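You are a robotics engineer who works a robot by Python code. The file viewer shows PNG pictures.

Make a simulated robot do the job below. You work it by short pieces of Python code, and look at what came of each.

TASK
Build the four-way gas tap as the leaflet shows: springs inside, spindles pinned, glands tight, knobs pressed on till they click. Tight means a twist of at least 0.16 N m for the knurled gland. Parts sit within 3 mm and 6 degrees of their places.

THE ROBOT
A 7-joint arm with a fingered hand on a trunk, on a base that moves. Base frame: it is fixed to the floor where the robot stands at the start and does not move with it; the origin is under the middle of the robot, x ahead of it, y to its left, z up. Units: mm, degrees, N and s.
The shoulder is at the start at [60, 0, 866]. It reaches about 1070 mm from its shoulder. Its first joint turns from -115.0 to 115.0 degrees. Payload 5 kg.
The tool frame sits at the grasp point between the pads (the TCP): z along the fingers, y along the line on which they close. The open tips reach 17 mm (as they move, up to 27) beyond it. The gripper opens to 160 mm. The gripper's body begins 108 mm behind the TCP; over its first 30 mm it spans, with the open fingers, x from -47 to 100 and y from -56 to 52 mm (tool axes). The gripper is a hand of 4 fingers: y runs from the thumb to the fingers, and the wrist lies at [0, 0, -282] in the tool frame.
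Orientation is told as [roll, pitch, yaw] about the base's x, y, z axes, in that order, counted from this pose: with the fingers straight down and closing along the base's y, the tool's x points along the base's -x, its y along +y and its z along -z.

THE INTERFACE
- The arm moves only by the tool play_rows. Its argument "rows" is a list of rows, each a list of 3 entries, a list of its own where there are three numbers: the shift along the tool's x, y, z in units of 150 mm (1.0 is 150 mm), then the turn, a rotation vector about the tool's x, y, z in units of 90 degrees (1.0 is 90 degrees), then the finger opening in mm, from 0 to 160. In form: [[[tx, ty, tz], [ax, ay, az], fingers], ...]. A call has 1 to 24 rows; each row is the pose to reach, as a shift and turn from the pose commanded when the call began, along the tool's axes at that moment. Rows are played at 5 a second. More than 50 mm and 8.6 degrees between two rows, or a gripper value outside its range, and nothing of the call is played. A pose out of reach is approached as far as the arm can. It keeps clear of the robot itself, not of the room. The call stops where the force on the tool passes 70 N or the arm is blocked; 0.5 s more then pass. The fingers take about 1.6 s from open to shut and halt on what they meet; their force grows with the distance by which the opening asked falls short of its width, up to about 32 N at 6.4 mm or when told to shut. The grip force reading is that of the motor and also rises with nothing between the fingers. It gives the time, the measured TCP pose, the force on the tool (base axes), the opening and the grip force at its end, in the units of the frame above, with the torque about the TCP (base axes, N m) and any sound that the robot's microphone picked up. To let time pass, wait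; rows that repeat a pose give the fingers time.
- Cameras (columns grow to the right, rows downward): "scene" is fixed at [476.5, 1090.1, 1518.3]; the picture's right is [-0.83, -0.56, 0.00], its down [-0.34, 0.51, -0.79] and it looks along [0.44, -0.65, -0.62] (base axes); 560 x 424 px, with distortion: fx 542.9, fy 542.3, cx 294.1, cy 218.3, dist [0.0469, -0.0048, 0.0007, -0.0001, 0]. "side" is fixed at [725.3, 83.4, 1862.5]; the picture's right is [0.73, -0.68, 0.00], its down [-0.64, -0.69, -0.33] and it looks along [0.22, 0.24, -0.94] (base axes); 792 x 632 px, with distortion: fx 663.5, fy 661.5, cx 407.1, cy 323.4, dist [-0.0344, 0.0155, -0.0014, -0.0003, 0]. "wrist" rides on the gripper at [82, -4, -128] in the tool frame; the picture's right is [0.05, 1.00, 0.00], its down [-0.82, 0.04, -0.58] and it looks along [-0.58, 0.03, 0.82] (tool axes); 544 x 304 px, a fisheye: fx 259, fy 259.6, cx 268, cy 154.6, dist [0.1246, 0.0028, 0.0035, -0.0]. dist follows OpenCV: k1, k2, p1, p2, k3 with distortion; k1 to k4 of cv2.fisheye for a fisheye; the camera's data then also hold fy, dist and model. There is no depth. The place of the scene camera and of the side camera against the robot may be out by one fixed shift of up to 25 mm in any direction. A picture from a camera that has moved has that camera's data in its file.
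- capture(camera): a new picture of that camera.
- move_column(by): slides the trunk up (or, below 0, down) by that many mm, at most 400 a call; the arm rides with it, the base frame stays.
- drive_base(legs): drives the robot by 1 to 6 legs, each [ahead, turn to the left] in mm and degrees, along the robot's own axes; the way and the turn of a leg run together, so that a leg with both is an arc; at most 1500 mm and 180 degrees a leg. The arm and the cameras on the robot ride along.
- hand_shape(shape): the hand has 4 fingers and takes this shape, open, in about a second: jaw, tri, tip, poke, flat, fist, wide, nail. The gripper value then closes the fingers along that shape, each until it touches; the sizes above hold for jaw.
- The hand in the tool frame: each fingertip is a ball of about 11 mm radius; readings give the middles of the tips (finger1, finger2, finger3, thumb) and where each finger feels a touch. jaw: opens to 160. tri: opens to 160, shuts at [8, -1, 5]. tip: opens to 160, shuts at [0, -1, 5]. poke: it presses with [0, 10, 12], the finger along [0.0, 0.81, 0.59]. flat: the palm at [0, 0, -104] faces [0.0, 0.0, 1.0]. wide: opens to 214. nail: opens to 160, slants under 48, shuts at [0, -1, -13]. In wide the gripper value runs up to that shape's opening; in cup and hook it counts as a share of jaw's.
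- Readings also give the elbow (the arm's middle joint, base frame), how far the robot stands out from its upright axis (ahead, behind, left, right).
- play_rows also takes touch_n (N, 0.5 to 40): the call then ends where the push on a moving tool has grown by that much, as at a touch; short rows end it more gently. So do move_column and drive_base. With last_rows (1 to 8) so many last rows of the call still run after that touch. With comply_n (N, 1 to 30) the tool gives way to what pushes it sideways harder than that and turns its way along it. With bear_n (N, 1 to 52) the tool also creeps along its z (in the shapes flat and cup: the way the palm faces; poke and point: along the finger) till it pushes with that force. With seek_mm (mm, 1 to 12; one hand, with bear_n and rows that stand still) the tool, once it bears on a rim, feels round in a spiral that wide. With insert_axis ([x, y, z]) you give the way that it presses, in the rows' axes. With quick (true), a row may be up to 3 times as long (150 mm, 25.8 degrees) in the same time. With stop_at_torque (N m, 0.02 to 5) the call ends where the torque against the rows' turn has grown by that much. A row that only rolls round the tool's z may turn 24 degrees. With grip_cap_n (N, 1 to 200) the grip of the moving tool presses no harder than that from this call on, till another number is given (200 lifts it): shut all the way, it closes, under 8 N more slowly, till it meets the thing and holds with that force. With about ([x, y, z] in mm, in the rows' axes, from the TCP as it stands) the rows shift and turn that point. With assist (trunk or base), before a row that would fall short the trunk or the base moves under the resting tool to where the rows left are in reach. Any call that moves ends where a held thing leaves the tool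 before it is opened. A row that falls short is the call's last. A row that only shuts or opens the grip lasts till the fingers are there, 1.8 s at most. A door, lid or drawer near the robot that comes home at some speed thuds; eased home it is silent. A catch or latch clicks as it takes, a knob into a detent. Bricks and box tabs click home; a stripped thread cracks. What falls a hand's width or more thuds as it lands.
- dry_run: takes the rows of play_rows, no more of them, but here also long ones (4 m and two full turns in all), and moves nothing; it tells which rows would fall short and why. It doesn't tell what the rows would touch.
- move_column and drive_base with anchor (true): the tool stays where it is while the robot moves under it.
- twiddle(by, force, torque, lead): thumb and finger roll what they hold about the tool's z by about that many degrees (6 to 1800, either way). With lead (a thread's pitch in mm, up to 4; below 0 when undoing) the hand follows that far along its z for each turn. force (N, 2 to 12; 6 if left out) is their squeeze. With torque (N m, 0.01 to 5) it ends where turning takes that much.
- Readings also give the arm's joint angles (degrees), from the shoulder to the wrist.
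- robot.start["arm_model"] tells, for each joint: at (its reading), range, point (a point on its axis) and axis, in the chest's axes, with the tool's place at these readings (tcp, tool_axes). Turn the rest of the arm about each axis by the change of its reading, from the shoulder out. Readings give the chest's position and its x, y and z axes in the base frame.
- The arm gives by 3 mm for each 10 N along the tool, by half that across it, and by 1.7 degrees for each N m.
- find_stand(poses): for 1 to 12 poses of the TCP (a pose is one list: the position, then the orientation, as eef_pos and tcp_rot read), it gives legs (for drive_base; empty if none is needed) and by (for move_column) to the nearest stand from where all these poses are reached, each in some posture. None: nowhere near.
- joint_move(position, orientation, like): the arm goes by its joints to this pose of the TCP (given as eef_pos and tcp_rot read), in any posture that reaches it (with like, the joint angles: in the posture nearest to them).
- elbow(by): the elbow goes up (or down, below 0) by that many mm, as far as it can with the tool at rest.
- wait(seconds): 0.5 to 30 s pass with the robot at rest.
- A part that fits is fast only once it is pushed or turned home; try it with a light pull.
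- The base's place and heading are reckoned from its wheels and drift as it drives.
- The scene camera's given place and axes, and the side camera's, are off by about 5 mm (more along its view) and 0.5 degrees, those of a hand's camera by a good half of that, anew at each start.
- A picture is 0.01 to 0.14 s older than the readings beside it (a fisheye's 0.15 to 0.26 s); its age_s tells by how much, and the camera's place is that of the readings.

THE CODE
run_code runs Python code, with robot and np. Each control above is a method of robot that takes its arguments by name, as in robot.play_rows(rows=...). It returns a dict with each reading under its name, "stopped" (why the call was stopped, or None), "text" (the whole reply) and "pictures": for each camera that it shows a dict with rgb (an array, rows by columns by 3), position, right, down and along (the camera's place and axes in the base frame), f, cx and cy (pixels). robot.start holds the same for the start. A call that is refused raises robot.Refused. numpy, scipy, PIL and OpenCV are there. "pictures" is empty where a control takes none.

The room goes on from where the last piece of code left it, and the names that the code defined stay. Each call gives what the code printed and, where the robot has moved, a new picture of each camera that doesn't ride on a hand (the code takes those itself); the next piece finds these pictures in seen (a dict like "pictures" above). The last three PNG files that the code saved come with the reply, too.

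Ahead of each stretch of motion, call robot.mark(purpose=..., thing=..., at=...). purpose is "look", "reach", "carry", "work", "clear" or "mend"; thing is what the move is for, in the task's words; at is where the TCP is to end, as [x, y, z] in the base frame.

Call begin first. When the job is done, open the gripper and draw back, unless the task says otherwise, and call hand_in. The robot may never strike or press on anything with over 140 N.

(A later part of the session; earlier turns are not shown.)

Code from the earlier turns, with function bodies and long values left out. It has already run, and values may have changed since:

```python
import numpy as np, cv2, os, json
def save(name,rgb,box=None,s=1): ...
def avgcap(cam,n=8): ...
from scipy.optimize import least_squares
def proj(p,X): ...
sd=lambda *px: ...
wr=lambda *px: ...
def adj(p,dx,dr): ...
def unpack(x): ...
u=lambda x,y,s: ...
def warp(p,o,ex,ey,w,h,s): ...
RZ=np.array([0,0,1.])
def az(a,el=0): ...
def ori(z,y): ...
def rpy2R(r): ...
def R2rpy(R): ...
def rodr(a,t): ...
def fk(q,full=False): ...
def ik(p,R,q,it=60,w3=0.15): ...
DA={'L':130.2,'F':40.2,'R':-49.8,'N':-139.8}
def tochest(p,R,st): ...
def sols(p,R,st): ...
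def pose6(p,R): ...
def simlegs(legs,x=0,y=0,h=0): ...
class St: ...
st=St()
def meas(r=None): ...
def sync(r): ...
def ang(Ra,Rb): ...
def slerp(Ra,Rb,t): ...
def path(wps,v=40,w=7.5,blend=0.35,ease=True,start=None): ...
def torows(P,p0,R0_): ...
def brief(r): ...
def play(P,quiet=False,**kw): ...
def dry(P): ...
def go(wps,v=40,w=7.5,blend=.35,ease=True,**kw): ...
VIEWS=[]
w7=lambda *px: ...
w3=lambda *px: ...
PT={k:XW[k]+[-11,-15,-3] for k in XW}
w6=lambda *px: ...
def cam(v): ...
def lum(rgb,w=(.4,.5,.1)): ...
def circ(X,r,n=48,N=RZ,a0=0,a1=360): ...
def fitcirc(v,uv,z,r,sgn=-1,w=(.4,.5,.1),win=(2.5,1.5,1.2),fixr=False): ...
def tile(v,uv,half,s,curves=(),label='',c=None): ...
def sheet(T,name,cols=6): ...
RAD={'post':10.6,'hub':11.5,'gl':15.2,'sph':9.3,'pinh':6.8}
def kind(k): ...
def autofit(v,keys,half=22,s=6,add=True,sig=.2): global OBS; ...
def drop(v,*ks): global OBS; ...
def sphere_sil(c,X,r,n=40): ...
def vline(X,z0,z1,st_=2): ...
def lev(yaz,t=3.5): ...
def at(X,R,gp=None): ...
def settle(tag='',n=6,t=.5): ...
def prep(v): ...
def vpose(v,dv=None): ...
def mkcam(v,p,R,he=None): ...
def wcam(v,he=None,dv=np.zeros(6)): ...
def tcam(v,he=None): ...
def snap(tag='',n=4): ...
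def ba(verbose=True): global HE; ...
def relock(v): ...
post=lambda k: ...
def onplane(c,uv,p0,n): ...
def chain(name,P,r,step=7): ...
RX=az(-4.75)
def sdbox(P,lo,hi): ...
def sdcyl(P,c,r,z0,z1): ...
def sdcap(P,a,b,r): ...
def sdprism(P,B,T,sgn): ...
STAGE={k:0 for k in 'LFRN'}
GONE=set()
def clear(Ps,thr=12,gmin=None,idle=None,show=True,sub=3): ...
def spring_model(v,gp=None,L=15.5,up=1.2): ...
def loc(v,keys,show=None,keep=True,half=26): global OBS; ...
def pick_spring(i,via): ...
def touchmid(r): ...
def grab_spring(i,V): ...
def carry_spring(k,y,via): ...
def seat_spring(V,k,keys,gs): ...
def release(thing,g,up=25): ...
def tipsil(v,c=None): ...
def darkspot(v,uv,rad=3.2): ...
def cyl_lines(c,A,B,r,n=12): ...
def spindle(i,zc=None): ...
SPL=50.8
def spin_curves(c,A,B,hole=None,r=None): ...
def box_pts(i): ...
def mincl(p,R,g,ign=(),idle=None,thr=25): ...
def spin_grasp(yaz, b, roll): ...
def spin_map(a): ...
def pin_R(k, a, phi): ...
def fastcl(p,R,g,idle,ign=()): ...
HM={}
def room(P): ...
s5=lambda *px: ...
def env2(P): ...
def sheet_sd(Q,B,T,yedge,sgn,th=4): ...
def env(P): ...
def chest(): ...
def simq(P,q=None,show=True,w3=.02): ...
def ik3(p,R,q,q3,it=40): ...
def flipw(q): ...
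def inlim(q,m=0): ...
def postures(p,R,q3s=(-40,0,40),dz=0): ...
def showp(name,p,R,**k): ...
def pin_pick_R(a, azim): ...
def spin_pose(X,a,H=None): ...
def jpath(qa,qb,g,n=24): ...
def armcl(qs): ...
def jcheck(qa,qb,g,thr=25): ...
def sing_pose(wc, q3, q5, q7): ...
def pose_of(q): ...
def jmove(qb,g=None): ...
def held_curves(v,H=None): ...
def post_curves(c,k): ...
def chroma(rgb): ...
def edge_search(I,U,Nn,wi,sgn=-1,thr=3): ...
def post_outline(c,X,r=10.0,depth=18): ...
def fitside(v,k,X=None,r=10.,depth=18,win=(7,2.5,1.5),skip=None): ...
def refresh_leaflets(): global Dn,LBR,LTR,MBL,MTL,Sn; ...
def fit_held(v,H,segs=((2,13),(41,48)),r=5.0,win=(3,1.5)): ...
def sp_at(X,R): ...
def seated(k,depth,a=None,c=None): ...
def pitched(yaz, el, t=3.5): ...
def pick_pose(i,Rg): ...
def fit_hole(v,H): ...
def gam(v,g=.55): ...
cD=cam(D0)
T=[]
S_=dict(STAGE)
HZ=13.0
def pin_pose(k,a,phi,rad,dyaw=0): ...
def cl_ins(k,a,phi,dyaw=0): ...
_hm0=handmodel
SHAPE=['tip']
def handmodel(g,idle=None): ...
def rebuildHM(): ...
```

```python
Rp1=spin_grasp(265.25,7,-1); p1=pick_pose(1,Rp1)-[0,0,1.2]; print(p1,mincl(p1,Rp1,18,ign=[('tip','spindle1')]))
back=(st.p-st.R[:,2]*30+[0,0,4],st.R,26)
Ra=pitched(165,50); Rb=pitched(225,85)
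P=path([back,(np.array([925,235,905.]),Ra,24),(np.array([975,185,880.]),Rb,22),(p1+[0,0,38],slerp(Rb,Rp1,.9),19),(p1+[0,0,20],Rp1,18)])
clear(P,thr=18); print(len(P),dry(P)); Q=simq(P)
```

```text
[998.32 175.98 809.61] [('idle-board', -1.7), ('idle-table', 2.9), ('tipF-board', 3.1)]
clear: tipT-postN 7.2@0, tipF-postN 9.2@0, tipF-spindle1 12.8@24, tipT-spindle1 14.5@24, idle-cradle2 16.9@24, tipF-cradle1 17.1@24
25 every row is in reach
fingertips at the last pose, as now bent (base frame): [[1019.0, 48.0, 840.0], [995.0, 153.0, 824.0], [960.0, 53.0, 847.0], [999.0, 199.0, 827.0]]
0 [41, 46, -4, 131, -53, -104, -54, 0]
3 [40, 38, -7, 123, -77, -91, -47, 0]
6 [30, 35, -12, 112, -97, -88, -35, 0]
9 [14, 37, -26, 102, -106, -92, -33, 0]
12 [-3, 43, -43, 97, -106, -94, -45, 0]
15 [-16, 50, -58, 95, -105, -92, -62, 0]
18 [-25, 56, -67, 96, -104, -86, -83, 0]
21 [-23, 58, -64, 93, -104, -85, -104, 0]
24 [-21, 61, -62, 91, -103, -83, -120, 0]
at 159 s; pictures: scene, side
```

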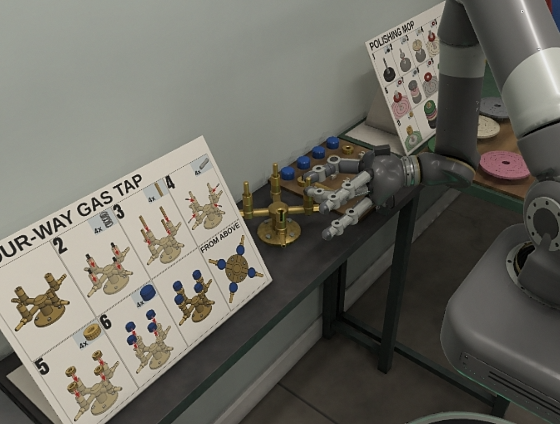

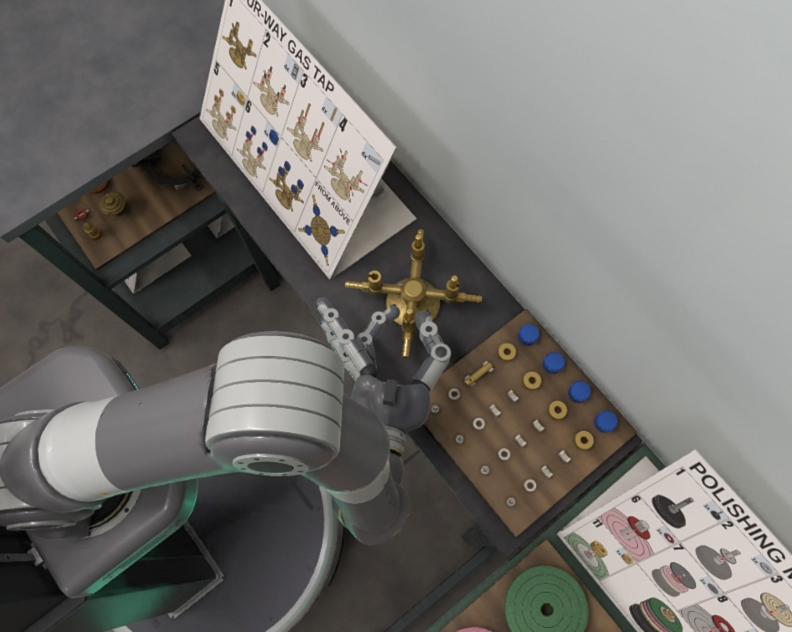

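```python
P=path([back,(np.array([925,235,905.]),Ra,24),(np.array([975,185,880.]),Rb,22),(p1+[0,0,38],slerp(Rb,Rp1,.9),19),(p1+[0,0,20],Rp1,18)],w=7.9); print(len(P))
robot.mark(purpose='reach',thing='spindle',at=[float(x) for x in p1])
r=play(P)
VR=settle('hovS1',n=8)
p,R=loc(VR,['gl1','gl2'],'l.png',keep=False)
tc=cam(VR); A,B=spindle(1); u0=proj(tc,(A+B)/2)[0]
T=[tile(VR,u0,55,5,spin_curves(tc,A,B,RZ),c=tc),tile(gam(VR),u0,55,5,[],c=tc)]
sheet(T,'t.png',2); save('w.png',VR['rgb'],s=2)
```

```text
24
err [ 0.38 -0.58  0.49] 0.3
clock: 164.3 | eef_pos: [998.7, 175.4, 830.1] | tcp_rot: [-1.2, -6.9, 175.6] | force: [-0.3, -0.2, -1.0] | moment: [0.01, 0.0, -0.01] | grip_width: 17.8 | finger_force: 0.1 | fingertips: [[30.8, 124.4, -15.4], [0.2, 18.2, 5.2], [-29.7, 125.8, -14.8], [-0.1, -22.2, 4.0]] | joint angles: [-7.3, 47.7, -37.6, 91.6, -131.0, -69.0, -110.8] | joints allow a turn about the tool's z of: [290.0, -80.0]
loc hovS1 dv [-0.32 -0.53 -0.26  0.    0.01 -0.01] true-cmd [-0.49 -1.    0.55] [ 0.12 -0.09  0.04] res [ 0.04  0.01 -0.03 -0.  ] [('gl1', np.float64(14.37), 38), ('gl2', np.float64(14.37), 47)]
at 165 s; pictures: scene, side, l.png, t.png, w.png
```

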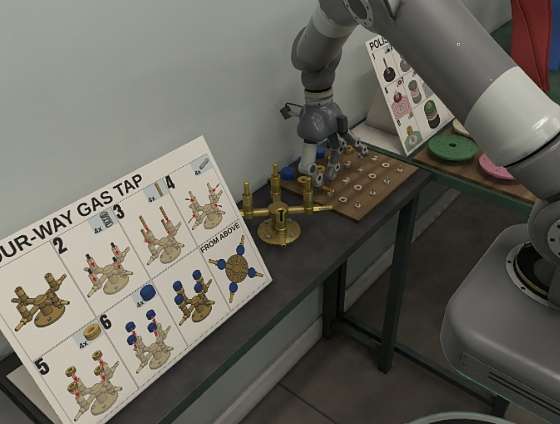

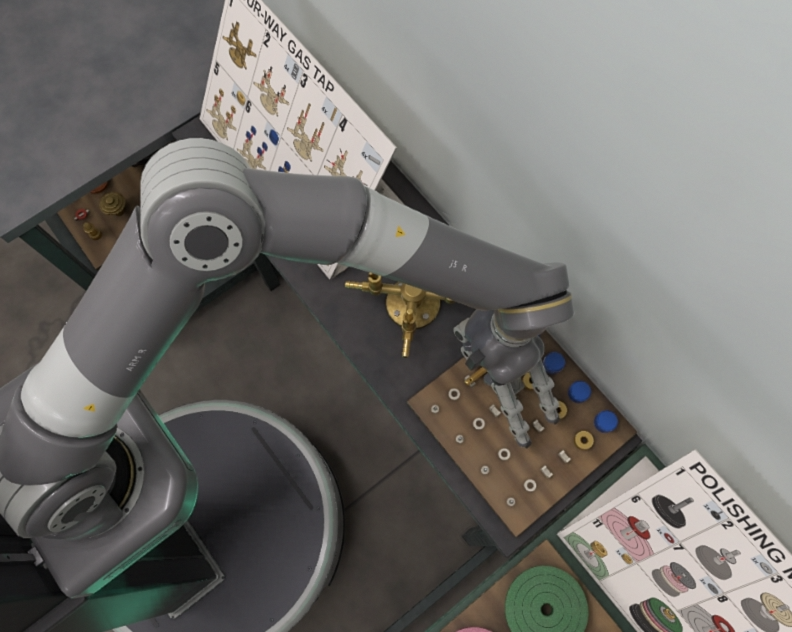

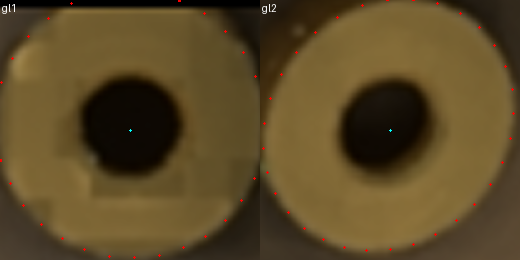

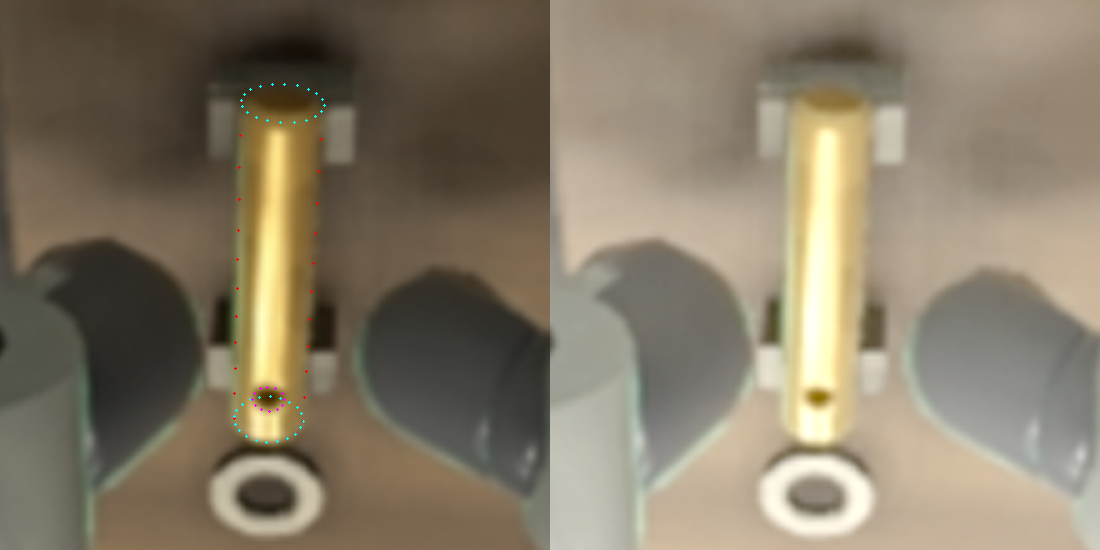

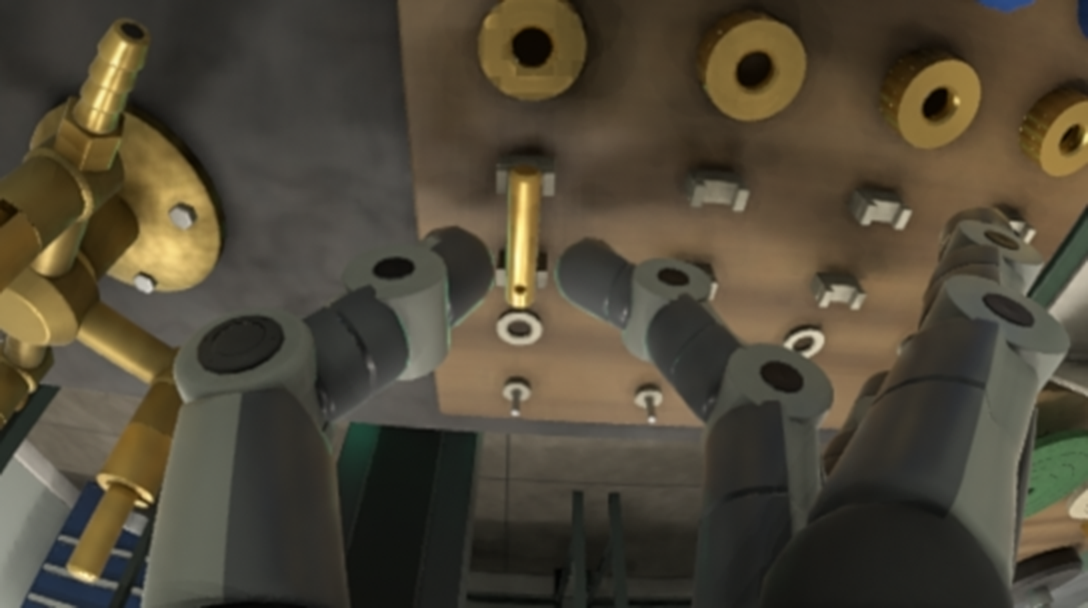

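```python
T=[]
for i in(1,2):
    q=PT[f'pinh{i}']; T.append(tile(VR,proj(tc,q+[0,0,4])[0],14,16,[circ(q,6.3,24),circ(q+[0,0,10.3],2,12)],c=tc))
sheet(T,'l.png',2)
pg=p1+[.3,.7,-.6]
P=path([(pg,Rp1,18)],v=9)+[(pg,Rp1,13),(pg,Rp1,9),(pg,Rp1,4)]
r=play(P,grip_cap_n=14)
VS=snap('gripS1',n=3); pS,RS=vpose(VS); print(pS,r.get('touch'))
robot.mark(purpose='carry',thing='spindle',at=[float(x) for x in post('L')+[0,0,15]])
r=play([(pg+[0,0,4],Rp1,4)]+path([(pg+[0,0,45],Rp1,4)],v=16,start=(pg+[0,0,4],Rp1,4)))
VS2=settle('liftS1',n=8)
A,B=spindle(1); H0={'A':RS.T@(A-pS),'ax':RS.T@RX,'hole':RS.T@RZ}; print(H0)
H1=fit_held(VS2,H0); H2=fit_hole(VS2,H1); print(H2)
tc=tcam(VS2); u0=proj(tc,H1['A']+H1['ax']*25)[0]
T=[tile(VS2,u0,50,6,spin_curves(tc,H1['A'],H1['A']+H1['ax']*SPL,H2['hole']),c=tc),tile(gam(VS2),u0,50,6,[],c=tc)]
sheet(T,'t.png',2); brief(st.r)
```

```text
err [ 0.08 -0.48  0.99] 0.24
clock: 167.4 | eef_pos: [998.7, 176.2, 810.0] | tcp_rot: [-1.2, -6.9, 175.5] | force: [0.7, -0.5, -0.5] | mean force: [-0.19, -0.09, -0.25] | moment: [0.0, -0.02, -0.01] | grip_width: 10.3 | finger_force: 13.6 | fingertips: [[30.9, 107.5, -2.2], [0.1, 11.6, 4.9], [-30.0, 107.4, -1.7], [0.1, -16.1, 3.2]] | touch: [-, [0.2, 4.0, 4.9], -, [-0.2, -5.8, 5.3]] | joint angles: [-7.0, 49.5, -36.8, 91.8, -130.5, -66.8, -112.0] | joints allow a turn about the tool's z of: [290.0, -80.0]
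[998.38 176.86 810.59] [None, [0.2, 4.0, 4.9], None, [-0.2, -5.8, 5.3]]
err [-0.42 -1.88  0.99] 0.24
clock: 169.1 | eef_pos: [998.2, 174.8, 855.0] | tcp_rot: [-1.2, -6.9, 175.5] | force: [-0.1, -0.3, -1.1] | moment: [0.02, 0.04, -0.01] | grip_width: 10.1 | finger_force: 14.4 | fingertips: [[30.1, 97.0, 3.5], [0.1, 11.6, 4.9], [-30.5, 95.4, 4.5], [0.1, -16.1, 3.2]] | touch: [-, [0.0, 4.4, 5.0], -, [0.2, -5.5, 5.4]] | joint angles: [-7.9, 45.6, -38.4, 91.3, -131.6, -71.5, -109.1] | joints allow a turn about the tool's z of: [290.0, -80.0]
{'A': array([-29.02,   0.01,  11.  ]), 'ax': array([ 0.99,  0.  , -0.12]), 'hole': array([-0.12, -0.02, -0.99])}
held shift [-0.59 -0.04  0.54] 15 0.09
hole turn -11.3 along -0.78
{'A': array([-29.02,  -0.58,  11.  ]), 'ax': array([ 0.99,  0.01, -0.12]), 'hole': array([-0.12, -0.22, -0.97])}
clock: 169.6 | eef_pos: [998.1, 174.8, 855.0] | tcp_rot: [-1.2, -6.9, 175.5] | force: [-0.5, -0.3, -1.0] | mean force: [-0.29, 0.2, -0.44] | moment: [0.01, -0.03, 0.05] | grip_width: 10.1 | finger_force: 13.7 | fingertips: [[30.1, 97.0, 3.5], [0.1, 11.6, 4.9], [-30.5, 95.4, 4.5], [0.1, -16.1, 3.2]] | touch: [-, [0.9, 4.3, 5.0], -, [0.0, -6.1, 6.3]] | joint angles: [-7.8, 45.6, -38.4, 91.3, -131.6, -71.6, -109.1]
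at 170 s; pictures: scene, side, l.png, t.png
```

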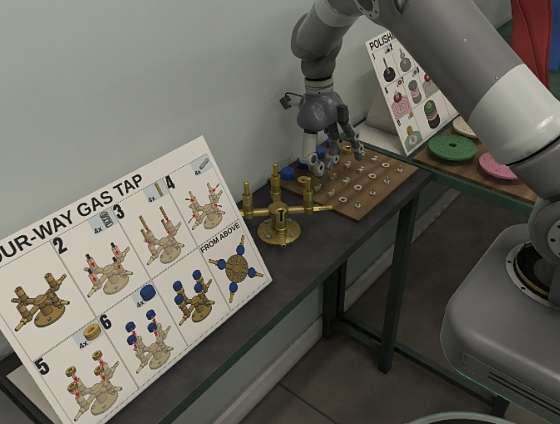

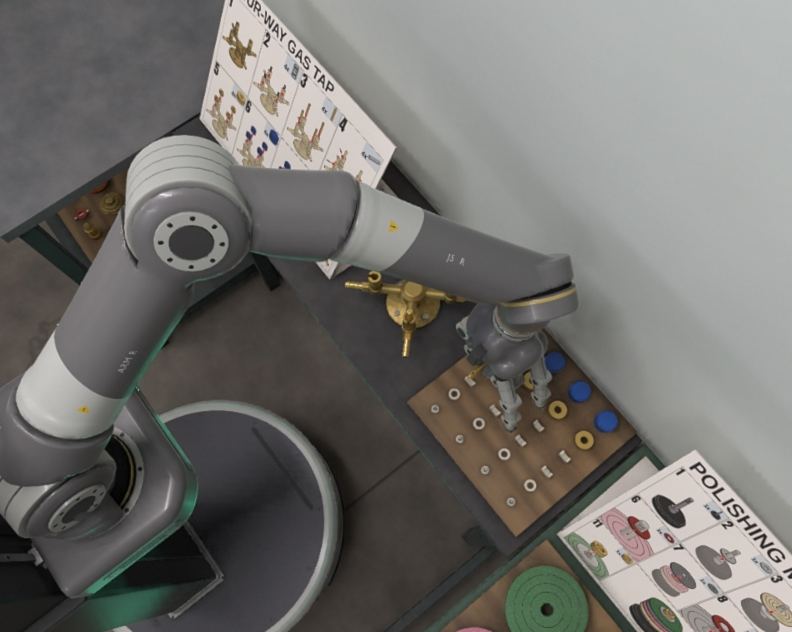

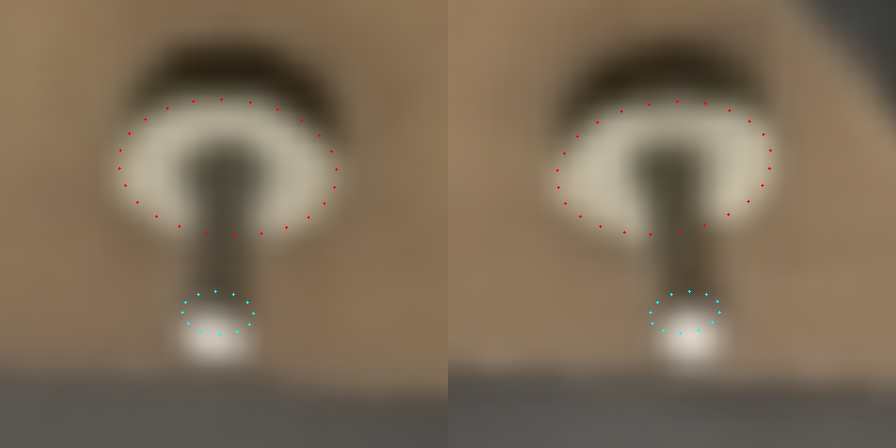

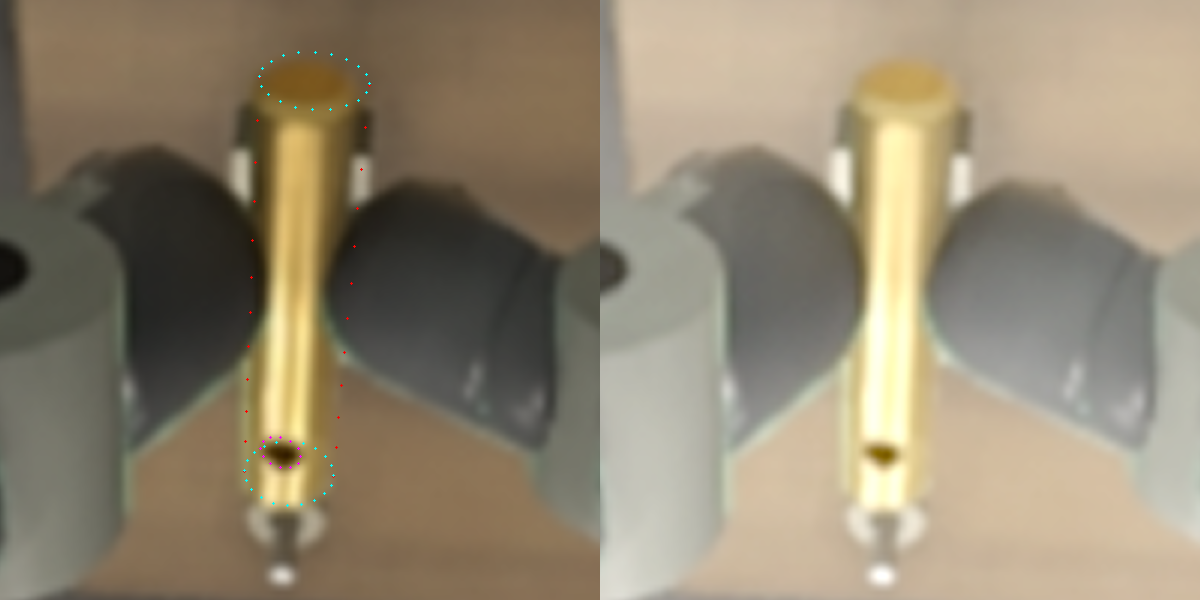

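```python
GONE.add('spindle1')
H0={'A':np.array([-29.3,-1.1,10.2]),'ax':np.array([.993,0,-.12]),'hole':np.array([-.12,0,-.993])}
H2=fit_hole(VS2,H0); print(H2); HOLD=H2
T=[tile(VS2,u0,50,6,spin_curves(tc,H2['A'],H2['A']+H2['ax']*SPL,H2['hole'],r=4.9),c=tc)]
# pins: height from several earlier views
for v in VIEWS[::-1]:
    c=cam(v)
    for i in (1,2,3,4):
        q=PT[f'pinh{i}']; uv=proj(c,q)[0]; d=c['position']-q; D=np.linalg.norm(d); el=np.degrees(np.arcsin(d[2]/D))
        if 15<uv[0]<530 and 15<uv[1]<290 and D<230 and el<70 and (q-c['position'])@c['along']>0: print(v['tag'],i,round(D),round(el),np.round(uv))
sheet(T,'t.png',1)
for ha in(130.1,135,140):
    pL,RL=spin_pose(post('L')-[0,0,14],ha); print(ha,np.round(np.degrees(np.arctan2(-RL[1,2],-RL[0,2]))),mincl(pL,RL,18,ign=[('tip','postL')]))
pH,RH=spin_pose(post('L')+[0,0,10],130.1); showp('L',pH,RH,q3s=(-45,-30,-15,0))
```

```text
hole turn -4.5 along 0.33
{'A': array([-29.3,  -1.1,  10.2]), 'ax': array([ 0.99,  0.  , -0.12]), 'hole': array([-0.12, -0.08, -0.99])}
spr4 near 3 201 49 [352. 152.]
spr4 near 4 167 66 [312.  87.]
spr3 near 2 200 49 [353. 151.]
spr3 near 3 167 66 [313.  86.]
spr2 near 1 200 49 [353. 150.]
spr2 near 2 166 66 [313.  85.]
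spr1 grip 1 157 64 [314.  92.]
spr1 near 1 175 67 [311.  82.]
130.1 135.0 [('thumb-leaflet', 9.6), ('thumb-postL', 20.4), ('fing-postL', 23.8)]
135 139.0 [('thumb-leaflet', 15.0), ('thumb-postL', 20.4), ('fing-postL', 23.8)]
140 144.0 [('thumb-leaflet', 20.4), ('thumb-postL', 20.4), ('fing-postL', 23.8)]
L [-83,56,-45,136,-100,55,-105] [-83,56,-45,136,109,-55,104] [-68,47,-30,136,-112,73,-110] [-68,47,-30,136,108,-73,110] [-53,43,-15,136,109,-87,114] [-53,43,-15,136,-122,87,-116] [-38,41,0,136,110,-99,118] [-38,41,0,136,-131,99,-123]
at 170 s; pictures: t.png
```

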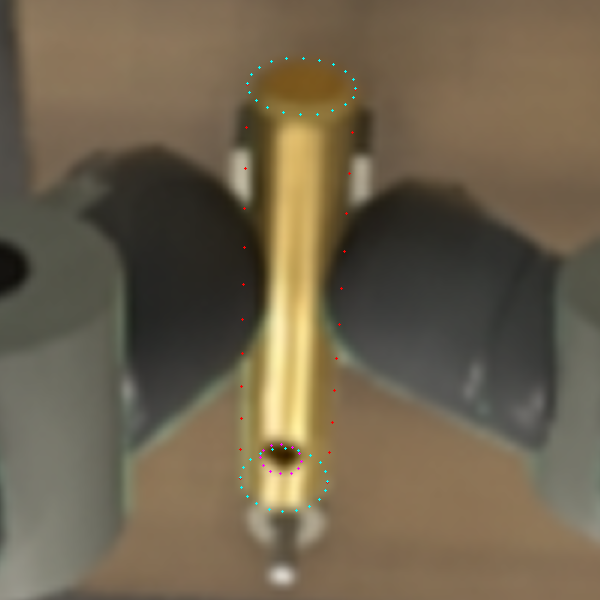

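```python
H0={'A':np.array([-29.3,-.9,10.4]),'ax':np.array([.9928,0,-.12]),'hole':np.array([-.12,0,-.9928])}
HOLD=fit_hole(VS2,H0)
pH,RH=spin_pose(post('L')+[0,0,10],130.1)
qa=np.array(st.r['joint angles'],float)
ppre=pH+[0,0,25]+az(190)*25
for q3 in(-40,-25):
    qb=[q for q in postures(ppre,RH,q3s=(q3,)) if q[5]>0][0]; print(np.round(qb))
    jcheck(qa,qb,4)
```

```text
hole turn -7.1 along 0.14
[ -80.   46.  -40.  143. -111.   65. -106.]
clear: body-postF -30.4@9, body-postR -29.1@5, thumb-postR -23.4@2, idle-hub -22.4@11, body-leaflet -22.1@15, fing-postR -21.8@8, fing-hub -21.2@13, fing-postL -21.2@16, idle-postR -20.6@10, fing-nozF -20.4@13, idle-postL -20.2@13, idle-nozR -20.1@12, thumb-nozF -19.8@8, fing-nozR -19.6@8, idle-nozN -18.8@11, body-postL -18.1@12, idle-table -16.9@10, thumb-leaflet -16.9@17, thumb-postF -15.0@7, thumb-nozR -13.6@3, idle-nozL -13.3@12, idle-postN -12.7@17, tipT-table -11.7@9, tipF-table -10.6@9, idle-nozF -9.9@11, tipT-nozR -8.4@3, fing-nozL -8.2@13, tipT-postR -7.6@3, idle-board -7.6@5, fing-nozN -7.5@13, tipF-nozF -6.8@15, tipF-postL -5.4@19, idle-cradle1 -4.2@3, tipF-hub -3.8@16, idle-gland1 -2.2@4, tipT-postF -2.0@16, tipF-nozL -1.0@17, tipF-postF -0.4@16, cam-wall 0.5@3, thumb-table 2.0@9, box-postL 2.1@9, tipT-nozF 3.4@16, idle-knob1 4.3@4, fing-table 4.8@9, wrist-leaflet 5.4@13, wrist-postF 5.5@8, box-leaflet 6.1@13, cam-postF 6.7@10, fing-postF 7.0@14, body-hub 7.1@10, body-nozL 8.1@13, tipF-nozR 8.4@5, tipF-nozN 8.7@16, tipT-postL 11.8@21, idle-gland2 12.6@1, tipF-postR 12.7@6, idle-postF 16.0@12, wrist-postR 16.4@5, body-nozF 16.7@9, body-nozR 16.7@9, body-nozN 16.7@9, idle-cradle2 17.7@1, box-postN 18.5@4, cam-leaflet 18.6@15, thumb-postL 19.4@20, tipF-board 19.8@2, tipF-cradle1 23.3@1, thumb-hub 23.7@3, body-postN 23.7@7
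dev 176 sink 65 len 415 arm {} [[1070.0, 296.0, 800.0], [1075.0, 369.0, 792.0], [1025.0, 394.0, 841.0]]
[ -65.   39.  -25.  143. -119.   80. -112.]
clear: body-postF -33.5@9, body-postR -27.6@5, idle-hub -26.3@12, idle-postR -22.5@13, idle-nozN -20.7@12, fing-nozR -20.5@7, thumb-nozF -20.5@10, idle-postL -20.2@14, fing-postR -19.6@8, idle-nozR -18.8@9, thumb-postR -18.3@2, fing-nozF -17.9@15, tipF-nozF -17.9@16, body-leaflet -17.6@15, body-postL -17.3@13, thumb-leaflet -16.6@18, fing-hub -15.5@13, idle-postN -14.9@15, thumb-nozR -14.5@3, idle-nozL -14.2@12, idle-nozF -14.2@12, idle-table -12.5@9, fing-postL -12.3@17, tipT-nozF -11.6@16, tipT-nozR -10.4@3, tipT-postF -8.4@16, thumb-postF -7.7@8, tipF-postF -7.2@16, idle-board -6.1@5, idle-knob1 -5.7@4, idle-cradle1 -5.5@4, tipF-hub -4.9@16, tipT-table -3.7@8, tipF-table -3.4@8, cam-wall -3.1@4, fing-nozL -0.8@14, fing-nozN -0.8@14, tipF-postL 0.6@19, tipT-postR 1.5@3, idle-gland1 3.8@4, tipF-nozR 4.5@5, wrist-postF 4.7@9, fing-postF 5.9@14, box-leaflet 6.2@14, tipF-nozL 6.6@17, box-postL 7.4@10, wrist-leaflet 8.2@13, body-hub 8.5@11, tipF-nozN 8.7@16, thumb-table 10.1@9, fing-table 11.5@9, body-nozL 12.6@13, idle-gland2 13.5@1, cam-postF 14.3@11, tipT-postL 15.8@21, wrist-postR 15.9@6, body-nozF 16.7@10, body-nozR 17.2@10, body-nozN 17.2@10, idle-postF 17.7@12, tipF-postR 18.1@7, idle-cradle2 18.2@1, tipF-board 18.9@2, idle-knob2 21.8@2, thumb-postL 22.3@20, tipF-cradle1 22.5@1, tipF-gland1 22.9@1, box-postN 23.4@4, fing-gland1 24.4@2
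dev 177 sink 58 len 418 arm {} [[1080.0, 287.0, 804.0], [1090.0, 359.0, 801.0], [1035.0, 389.0, 849.0]]
at 170 s; pictures: none, as the robot has not moved
```

```python
def qat(X,q3,q5,q6,q7,x0=(-40,30,120)):
    cp,cR=chest(); w=cR.T@(np.array(X,float)-cp)
    x=least_squares(lambda x: fk([x[0],x[1],q3,x[2],q5,q6,q7])[0]-w,x0).x
    return np.array([x[0],x[1],q3,x[2],q5,q6,q7])
def zdir(R): d=-R[:,2]; return np.round([np.degrees(np.arctan2(d[1],d[0]))%360,np.degrees(np.arcsin(d[2]))])
for Xa,Xb in (((935,255,945),(925,345,965)),):
  for q3 in(-35,):
    q1_=qat(Xa,q3,-122,-24,-108); q2_=qat(Xb,q3+3,-115,24,-108)
    pa,Ra=pose_of(q1_); pb,Rb=pose_of(q2_); print(np.round(q1_),zdir(Ra),np.round(q2_),zdir(Rb),ang(st.R,Ra),ang(Rb,RH))
    P=path([(st.p+[-15,10,45],slerp(st.R,Ra,.3),4),(pa,Ra,4)]); clear(P,thr=30); print(len(P),dry(P)); simq(P)
    jcheck(q1_,q2_,4,thr=30)
    P2=path([(pH+[0,0,22]+az(215)*22,slerp(Rb,RH,.75),4),(pH,RH,4)],start=(pb,Rb,4))
    sp,sR=st.p,st.R; st.p,st.R=pb,Rb; clear(P2,thr=30); st.p,st.R=sp,sR; print(armcl(simq(P2,q2_)))
```

```text
[ -13.    6.  -35.  136. -122.  -24. -108.] [182.  61.] [ -40.   -4.  -32.  150. -115.   24. -108.] [158.  46.] 55.43903591756204 52.20184249313314
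clear: cam-wall 21.5@0
9 every row is in reach
fingertips at the last pose, as now bent (base frame): [[892.0, 167.0, 915.0], [929.0, 246.0, 937.0], [858.0, 213.0, 896.0], [946.0, 265.0, 949.0]]
0 [-18, 51, -55, 94, -114, -78, -115, 0]
3 [-28, 41, -66, 111, -103, -70, -116, 0]
6 [-44, 28, -76, 129, -96, -52, -118, 0]
8 [-53, 23, -82, 136, -94, -44, -120, 0]
clear: tipF-postN 18.1@10, tipT-postN 24.2@5
dev 20 sink -1 len 98 arm {} [[947.0, 283.0, 950.0], [949.0, 308.0, 955.0], [941.0, 329.0, 960.0]]
clear: thumb-leaflet 25.3@8, tipT-postL 28.5@8, tipF-postL 28.7@8
0 [-37, -3, -25, 147, -118, 29, -106, 53]
3 [-48, 13, -21, 147, -124, 57, -106, 35]
6 [-69, 39, -33, 142, -117, 67, -105, 0]
8 [-71, 48, -33, 138, -114, 70, -106, 0]
{}
at 170 s; pictures: scene, side
```

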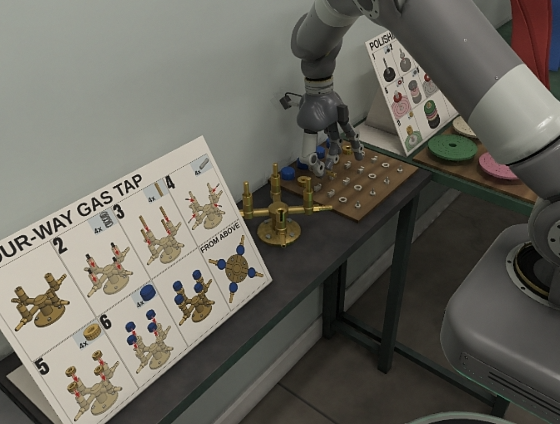

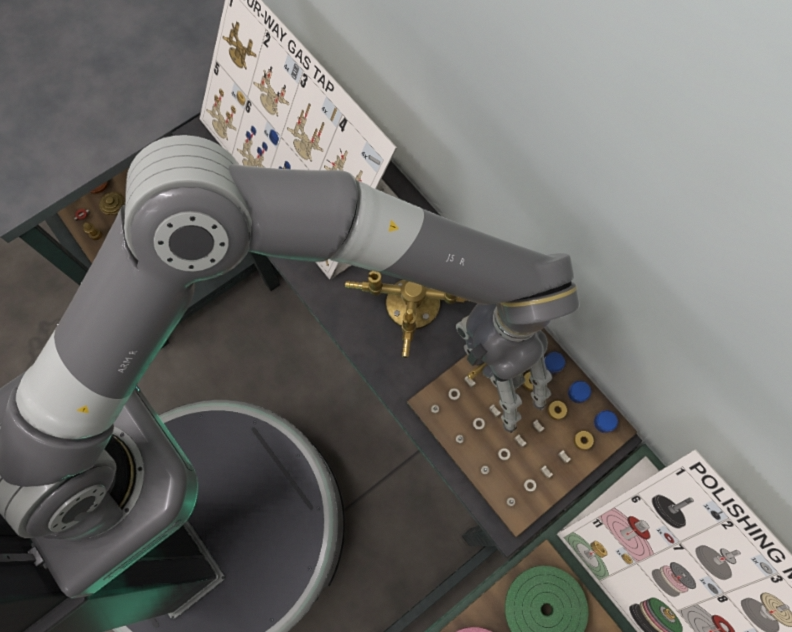

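```python
def trial(Xa,Xb,q3a,q3b,q6a,q6b,q5a=-122,q5b=-115,q7=-108):
    q1_=qat(Xa,q3a,q5a,q6a,q7); q2_=qat(Xb,q3b,q5b,q6b,q7)
    pa,Ra=pose_of(q1_); pb,Rb=pose_of(q2_); print('---',np.round(q1_),zdir(Ra),np.round(q2_),zdir(Rb),round(ang(st.R,Ra)),round(ang(Rb,RH)))
    P=path([(st.p+[-4,6,45],slerp(st.R,Ra,.3),4),(pa,Ra,4)]); clear(P,thr=30); print(len(P),dry(P)[:60])
    jcheck(q1_,q2_,4,thr=30)
    P2=path([(pH+[0,0,24]+az(215)*12,slerp(Rb,RH,.7),4),(pH,RH,4)],start=(pb,Rb,4))
    sp,sR=st.p,st.R; st.p,st.R=pb,Rb; clear(P2,thr=30); st.p,st.R=sp,sR; Q=simq(P2,q2_,show=False); print(np.round(Q[::2]).astype(int).tolist(),armcl(Q))
    return q1_,q2_,P,P2
o1=trial((990,235,950),(985,345,975),-38,-35,-26,30)
o2=trial((990,235,950),(975,360,975),-38,-35,-26,45)
o3=trial((990,235,950),(975,360,975),-38,-45,-26,40)
```

```text
--- [ -16.   13.  -38.  127. -122.  -26. -108.] [176.  61.] [ -47.    7.  -35.  141. -115.   30. -108.] [150.  41.] 52 44
clear: cam-wall 20.7@0
9 every row is in reach
fingertips at the last pose, as now be
clear: idle-postN 10.5@18
dev 26 sink 0 len 120 arm {} [[1008.0, 269.0, 954.0], [1012.0, 299.0, 959.0], [1004.0, 325.0, 966.0]]
clear: thumb-leaflet 25.3@7, idle-postN 25.8@0, tipT-postL 28.5@7, tipF-postL 28.7@7
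[[-48, 8, -34, 142, -117, 35, -107, 0], [-55, 17, -31, 144, -121, 52, -106, 0], [-66, 30, -32, 143, -118, 64, -106, 0], [-70, 45, -33, 139, -115, 69, -106, 0]] {}
--- [ -16.   13.  -38.  127. -122.  -26. -108.] [176.  61.] [ -56.   12.  -35.  142. -115.   45. -108.] [143.  33.] 52 34
clear: cam-wall 20.7@0
9 every row is in reach
fingertips at the last pose, as now be
clear: idle-postN 6.1@16, tipT-postR 21.7@7, tipF-postR 25.0@10, fing-postN 25.0@14, tipF-postN 27.0@14
dev 38 sink 3 len 146 arm {} [[1013.0, 275.0, 947.0], [1016.0, 310.0, 949.0], [1003.0, 339.0, 958.0]]
clear: thumb-leaflet 25.3@6, tipT-postL 28.5@6, tipF-postL 28.7@6
[[-57, 14, -34, 143, -116, 48, -107, 0], [-63, 25, -32, 143, -118, 60, -106, 0], [-69, 39, -33, 141, -116, 68, -106, 0], [-71, 48, -33, 138, -114, 70, -106, 0]] {}
--- [ -16.   13.  -38.  127. -122.  -26. -108.] [176.  61.] [ -64.   12.  -45.  143. -115.   40. -108.] [144.  34.] 52 35
clear: cam-wall 20.7@0
9 every row is in reach
fingertips at the last pose, as now be
clear: idle-postN 9.5@16, tipT-postR 23.5@7, fing-postN 24.6@13, tipF-postN 26.6@13, tipF-postR 28.2@10
dev 34 sink 3 len 142 arm {} [[1010.0, 275.0, 947.0], [1013.0, 310.0, 950.0], [1000.0, 339.0, 959.0]]
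clear: thumb-leaflet 25.3@6, tipT-postL 28.5@6, tipF-postL 28.7@6
[[-65, 15, -44, 143, -116, 43, -107, 0], [-69, 26, -40, 144, -117, 55, -105, 0], [-72, 40, -36, 141, -115, 64, -105, 0], [-73, 49, -35, 138, -113, 68, -105, 0]] {}
at 170 s; pictures: scene, side
```

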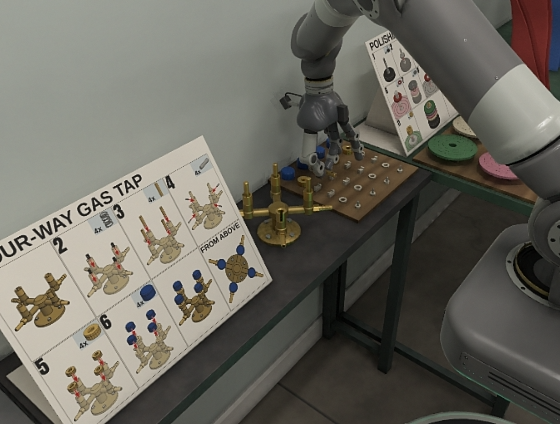

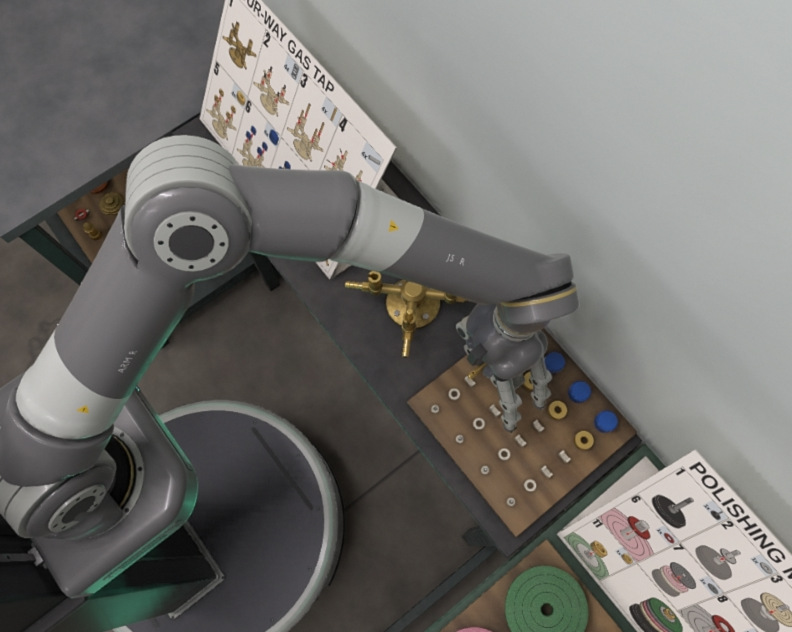

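```python
q1_,q2_,P,P2=trial((992,235,968),(988,345,997),-38,-35,-26,30)
robot.mark(purpose='carry',thing='spindle',at=[float(x) for x in pH-[0,0,24]])
r=play(P)
qa=np.array(r['joint angles'],float)
o=jcheck(qa,q2_,4,thr=30)
if not r['stopped'] and (not o or o[0][1][0]>18):
    r=jmove(q2_)
    P2=path([(pH+[0,0,24]+az(215)*12,slerp(st.R,RH,.7),4),(pH,RH,4)])
    o=clear(P2,thr=25); d=dry(P2); print(d)
    if not r['stopped'] and 'every row' in d and (not o or o[0][1][0]>12):
        r=play(P2)
        VT=settle('hovL',n=8); save('w.png',VT['rgb'],s=2)
```

```text
--- [ -16.   11.  -38.  127. -122.  -26. -108.] [177.  59.] [ -46.    3.  -35.  142. -115.   30. -108.] [153.  40.] 54 46
clear: cam-wall 20.8@0
9 every row is in reach
fingertips at the last pose, as now be
clear: idle-postN 8.7@17
dev 26 sink -1 len 121 arm {} [[1010.0, 269.0, 974.0], [1015.0, 299.0, 981.0], [1007.0, 325.0, 989.0]]
clear: idle-postN 24.8@0, thumb-leaflet 25.3@7, tipT-postL 28.5@7, tipF-postL 28.7@7
[[-48, 4, -34, 143, -118, 35, -107, 0], [-54, 15, -29, 145, -123, 53, -105, 0], [-66, 30, -32, 144, -119, 64, -104, 0], [-70, 45, -33, 139, -115, 69, -106, 0]] {}
err [-1.54 -0.39 -0.6 ] 0.22
clock: 171.8 | eef_pos: [990.5, 234.6, 967.4] | tcp_rot: [-21.6, 23.1, 131.7] | force: [0.1, 0.3, -0.4] | moment: [-0.03, -0.01, 0.02] | grip_width: 10.0 | finger_force: 14.2 | fingertips: [[30.1, 97.0, 3.5], [0.1, 11.6, 4.9], [-30.5, 95.4, 4.5], [-0.1, -15.5, 2.8]] | touch: [-, [0.5, 3.9, 4.7], -, [-0.3, -6.0, 5.5]] | joint angles: [-21.3, 11.0, -43.7, 127.2, -120.4, -26.9, -108.9] | joints allow a turn about the tool's z of: [290.0, -70.0]
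clear: idle-postN 9.3@17
dev 25 sink -1 len 121 arm {} [[1008.0, 268.0, 974.0], [1013.0, 298.0, 980.0], [1006.0, 324.0, 988.0]]
at 172 s; pictures: scene, side
```

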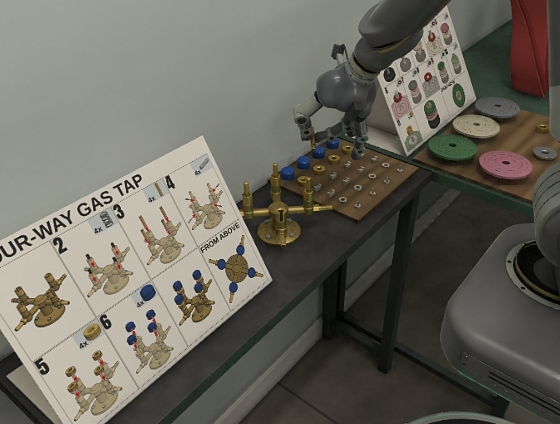

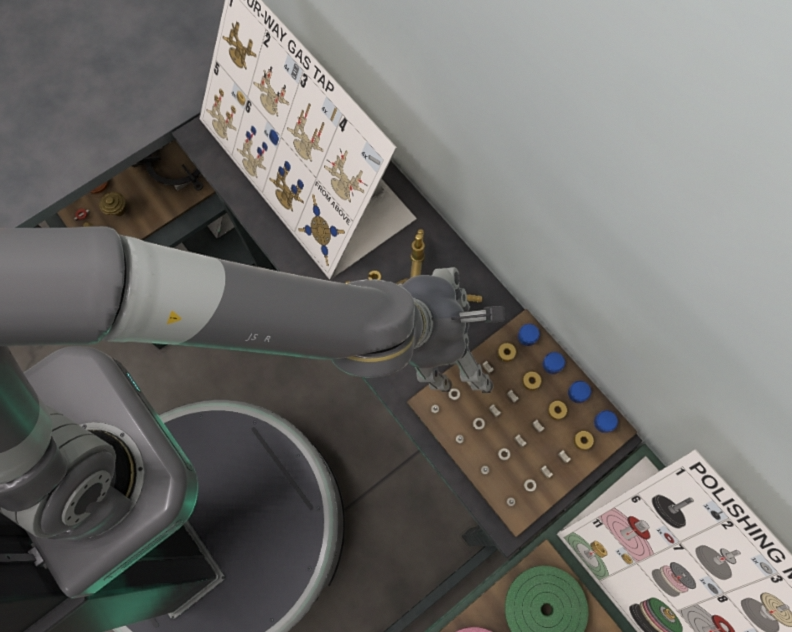

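```python
for q7 in(-108,-95,-85,-120,-130):
    qb=qat((985,345,995),-38,-115,30,q7); pb,Rb=pose_of(qb); print('q7',q7,np.round(qb),'y el',round(np.degrees(np.arcsin(Rb[2,1]))),round(ang(Rb,RH)))
    jcheck(qa,qb,4,thr=35)
```

```text
q7 -108 [ -49.    3.  -38.  142. -115.   30. -108.] y el -27 46
clear: idle-postN 10.6@17
dev 25 sink -1 len 121 arm {} [[1007.0, 268.0, 974.0], [1012.0, 298.0, 980.0], [1004.0, 325.0, 987.0]]
q7 -95 [ -49.    3.  -38.  142. -115.   30.  -95.] y el -35 55
clear: idle-postN 3.6@16
dev 25 sink -1 len 121 arm {} [[1007.0, 268.0, 974.0], [1012.0, 298.0, 980.0], [1004.0, 325.0, 987.0]]
q7 -85 [ -49.    3.  -38.  142. -115.   30.  -85.] y el -41 63
clear: idle-postN 0.8@14
dev 25 sink -1 len 121 arm {} [[1007.0, 268.0, 974.0], [1012.0, 298.0, 980.0], [1004.0, 325.0, 987.0]]
q7 -120 [ -49.    3.  -38.  142. -115.   30. -120.] y el -18 39
clear: idle-postN 20.2@18
dev 25 sink -1 len 121 arm {} [[1007.0, 268.0, 974.0], [1012.0, 298.0, 980.0], [1004.0, 325.0, 987.0]]
q7 -130 [ -49.    3.  -38.  142. -115.   30. -130.] y el -10 36
clear: idle-postN 30.0@18
dev 25 sink -1 len 121 arm {} [[1007.0, 268.0, 974.0], [1012.0, 298.0, 980.0], [1004.0, 325.0, 987.0]]
at 172 s; pictures: none, as the robot has not moved
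```

```python
qb=qat((985,345,993),-38,-115,30,-130)
r=jmove(qb)
P2=path([(pH+[0,0,24]+az(215)*10,slerp(st.R,RH,.7),4),(pH,RH,4)])
o=clear(P2,thr=25); d=dry(P2); print(d)
if not r['stopped'] and 'every row' in d and (not o or o[0][1][0]>12):
    r=play(P2)
    VT=settle('hovL',n=8); save('w.png',VT['rgb'],s=2)
```

```text
jmove err [0.97 1.51 0.3 ] 0.31
clock: 174.2 | eef_pos: [986.0, 346.5, 993.3] | tcp_rot: [-15.1, 48.4, 132.2] | force: [0.0, 0.1, 0.2] | moment: [0.03, -0.01, -0.05] | grip_width: 10.0 | finger_force: 14.1 | fingertips: [[28.9, 94.9, 4.3], [0.1, 11.6, 4.9], [-30.5, 95.4, 4.5], [-0.1, -15.5, 2.8]] | touch: [-, [-0.7, 4.7, 5.5], -, [-0.2, -6.5, 6.6]] | joint angles: [-46.5, 3.0, -34.8, 142.0, -114.8, 30.5, -130.1]
clear: 
every row is in reach
fingertips at the last pose, as now bent (base frame): [[900.0, 321.0, 954.0], [955.0, 384.0, 924.0], [896.0, 326.0, 894.0], [972.0, 405.0, 924.0]]
err [-1.4   0.24 -2.28] 0.21
clock: 176.2 | eef_pos: [958.4, 396.4, 922.0] | tcp_rot: [-0.4, 83.2, 137.0] | force: [0.3, 0.5, -1.4] | moment: [0.02, 0.02, -0.06] | grip_width: 9.2 | finger_force: 14.0 | fingertips: [[31.1, 94.8, 3.1], [0.1, 11.6, 4.9], [-30.5, 95.4, 4.5], [-0.1, -15.5, 2.8]] | touch: [-, [0.3, 5.1, 5.1], -, [-0.1, -4.5, 6.5]] | joint angles: [-61.9, 44.9, -23.7, 138.1, -120.3, 79.1, -109.7] | joints allow a turn about the tool's z of: [320.0, -70.0]
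at 177 s; pictures: scene, side, w.png
```

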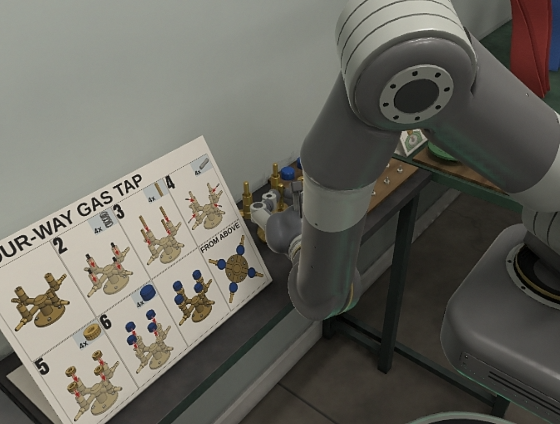

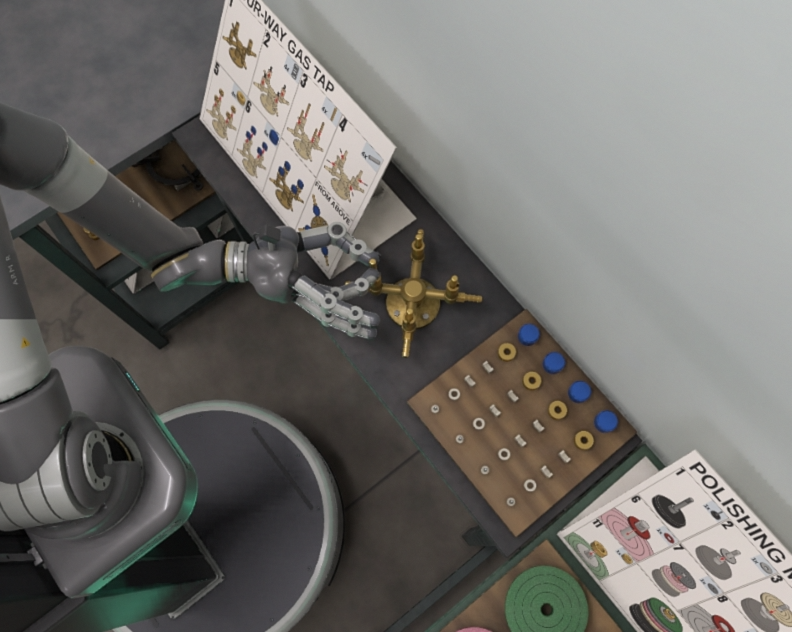

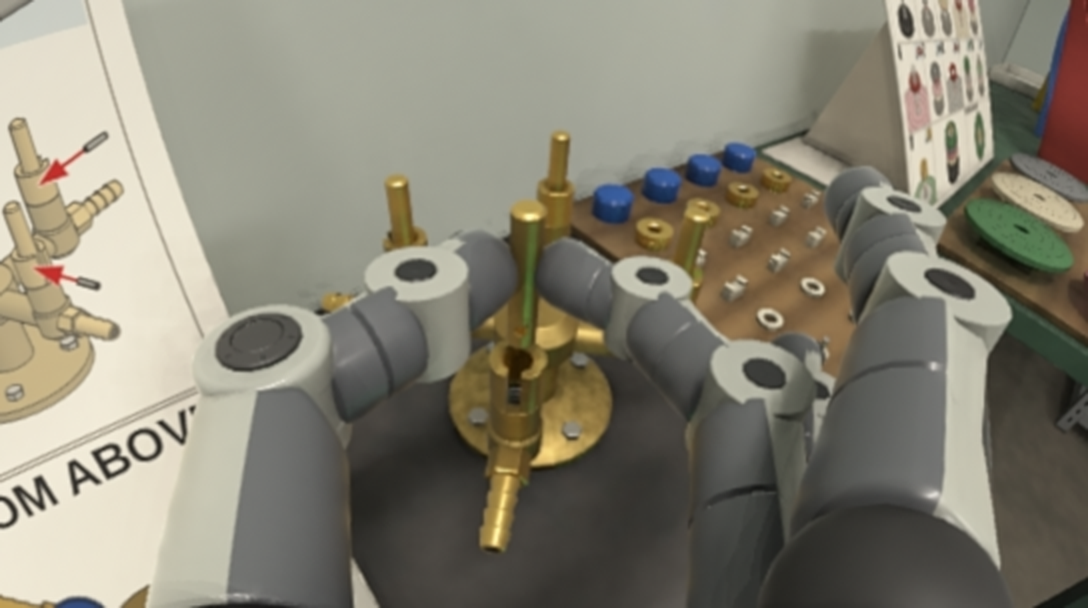

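```python
print(RAD)
p,R=loc(VT,['postL','gl1','sph2','sph3'],'l.png',keep=False)
print('A',p+R@HOLD['A']-post('L'),'ax',R@HOLD['ax'])
tc=cam(VT); u0=proj(tc,post('L')+[0,0,18])[0]
sheet([tile(VT,u0,55,5,[post_curves(tc,'L')]+held_curves(VT),c=tc),tile(gam(VT),u0,55,5,[],c=tc)],'t.png',2)
Dc=avgcap('side',16); A=p+R@HOLD['A']
C=lambda c:[post_curves(c,'L')[:56]]+spin_curves(c,A,A+R@HOLD['ax']*SPL)
sheet([tile(Dc,proj(cD,post('L')+[0,0,15])[0],22,12,C(cD),c=cD),tile(gam(Dc),proj(cD,post('L')+[0,0,15])[0],22,12,[],c=cD)],'d.png',2)
```

```text
{'post': 10.0, 'hub': 13.64, 'gl': 14.3, 'sph': 9.1, 'pinh': 6.25}
loc hovL dv [ 0.34 -0.23  0.6   0.01 -0.02 -0.03] true-cmd [-0.44 -0.25 -0.57] [ 0.04 -0.1   0.14] res [ 0.01 -0.02 -0.04 -0.05 -0.09 -0.18  0.14  0.44] [('postL', np.float64(10.13), 30), ('gl1', np.float64(14.44), 47), ('sph2', np.float64(9.5), 48), ('sph3', np.float64(9.31), 9)]
A [-0.37 -0.22  9.44] ax [-0. -0.  1.]
at 177 s; pictures: l.png, t.png, d.png
```

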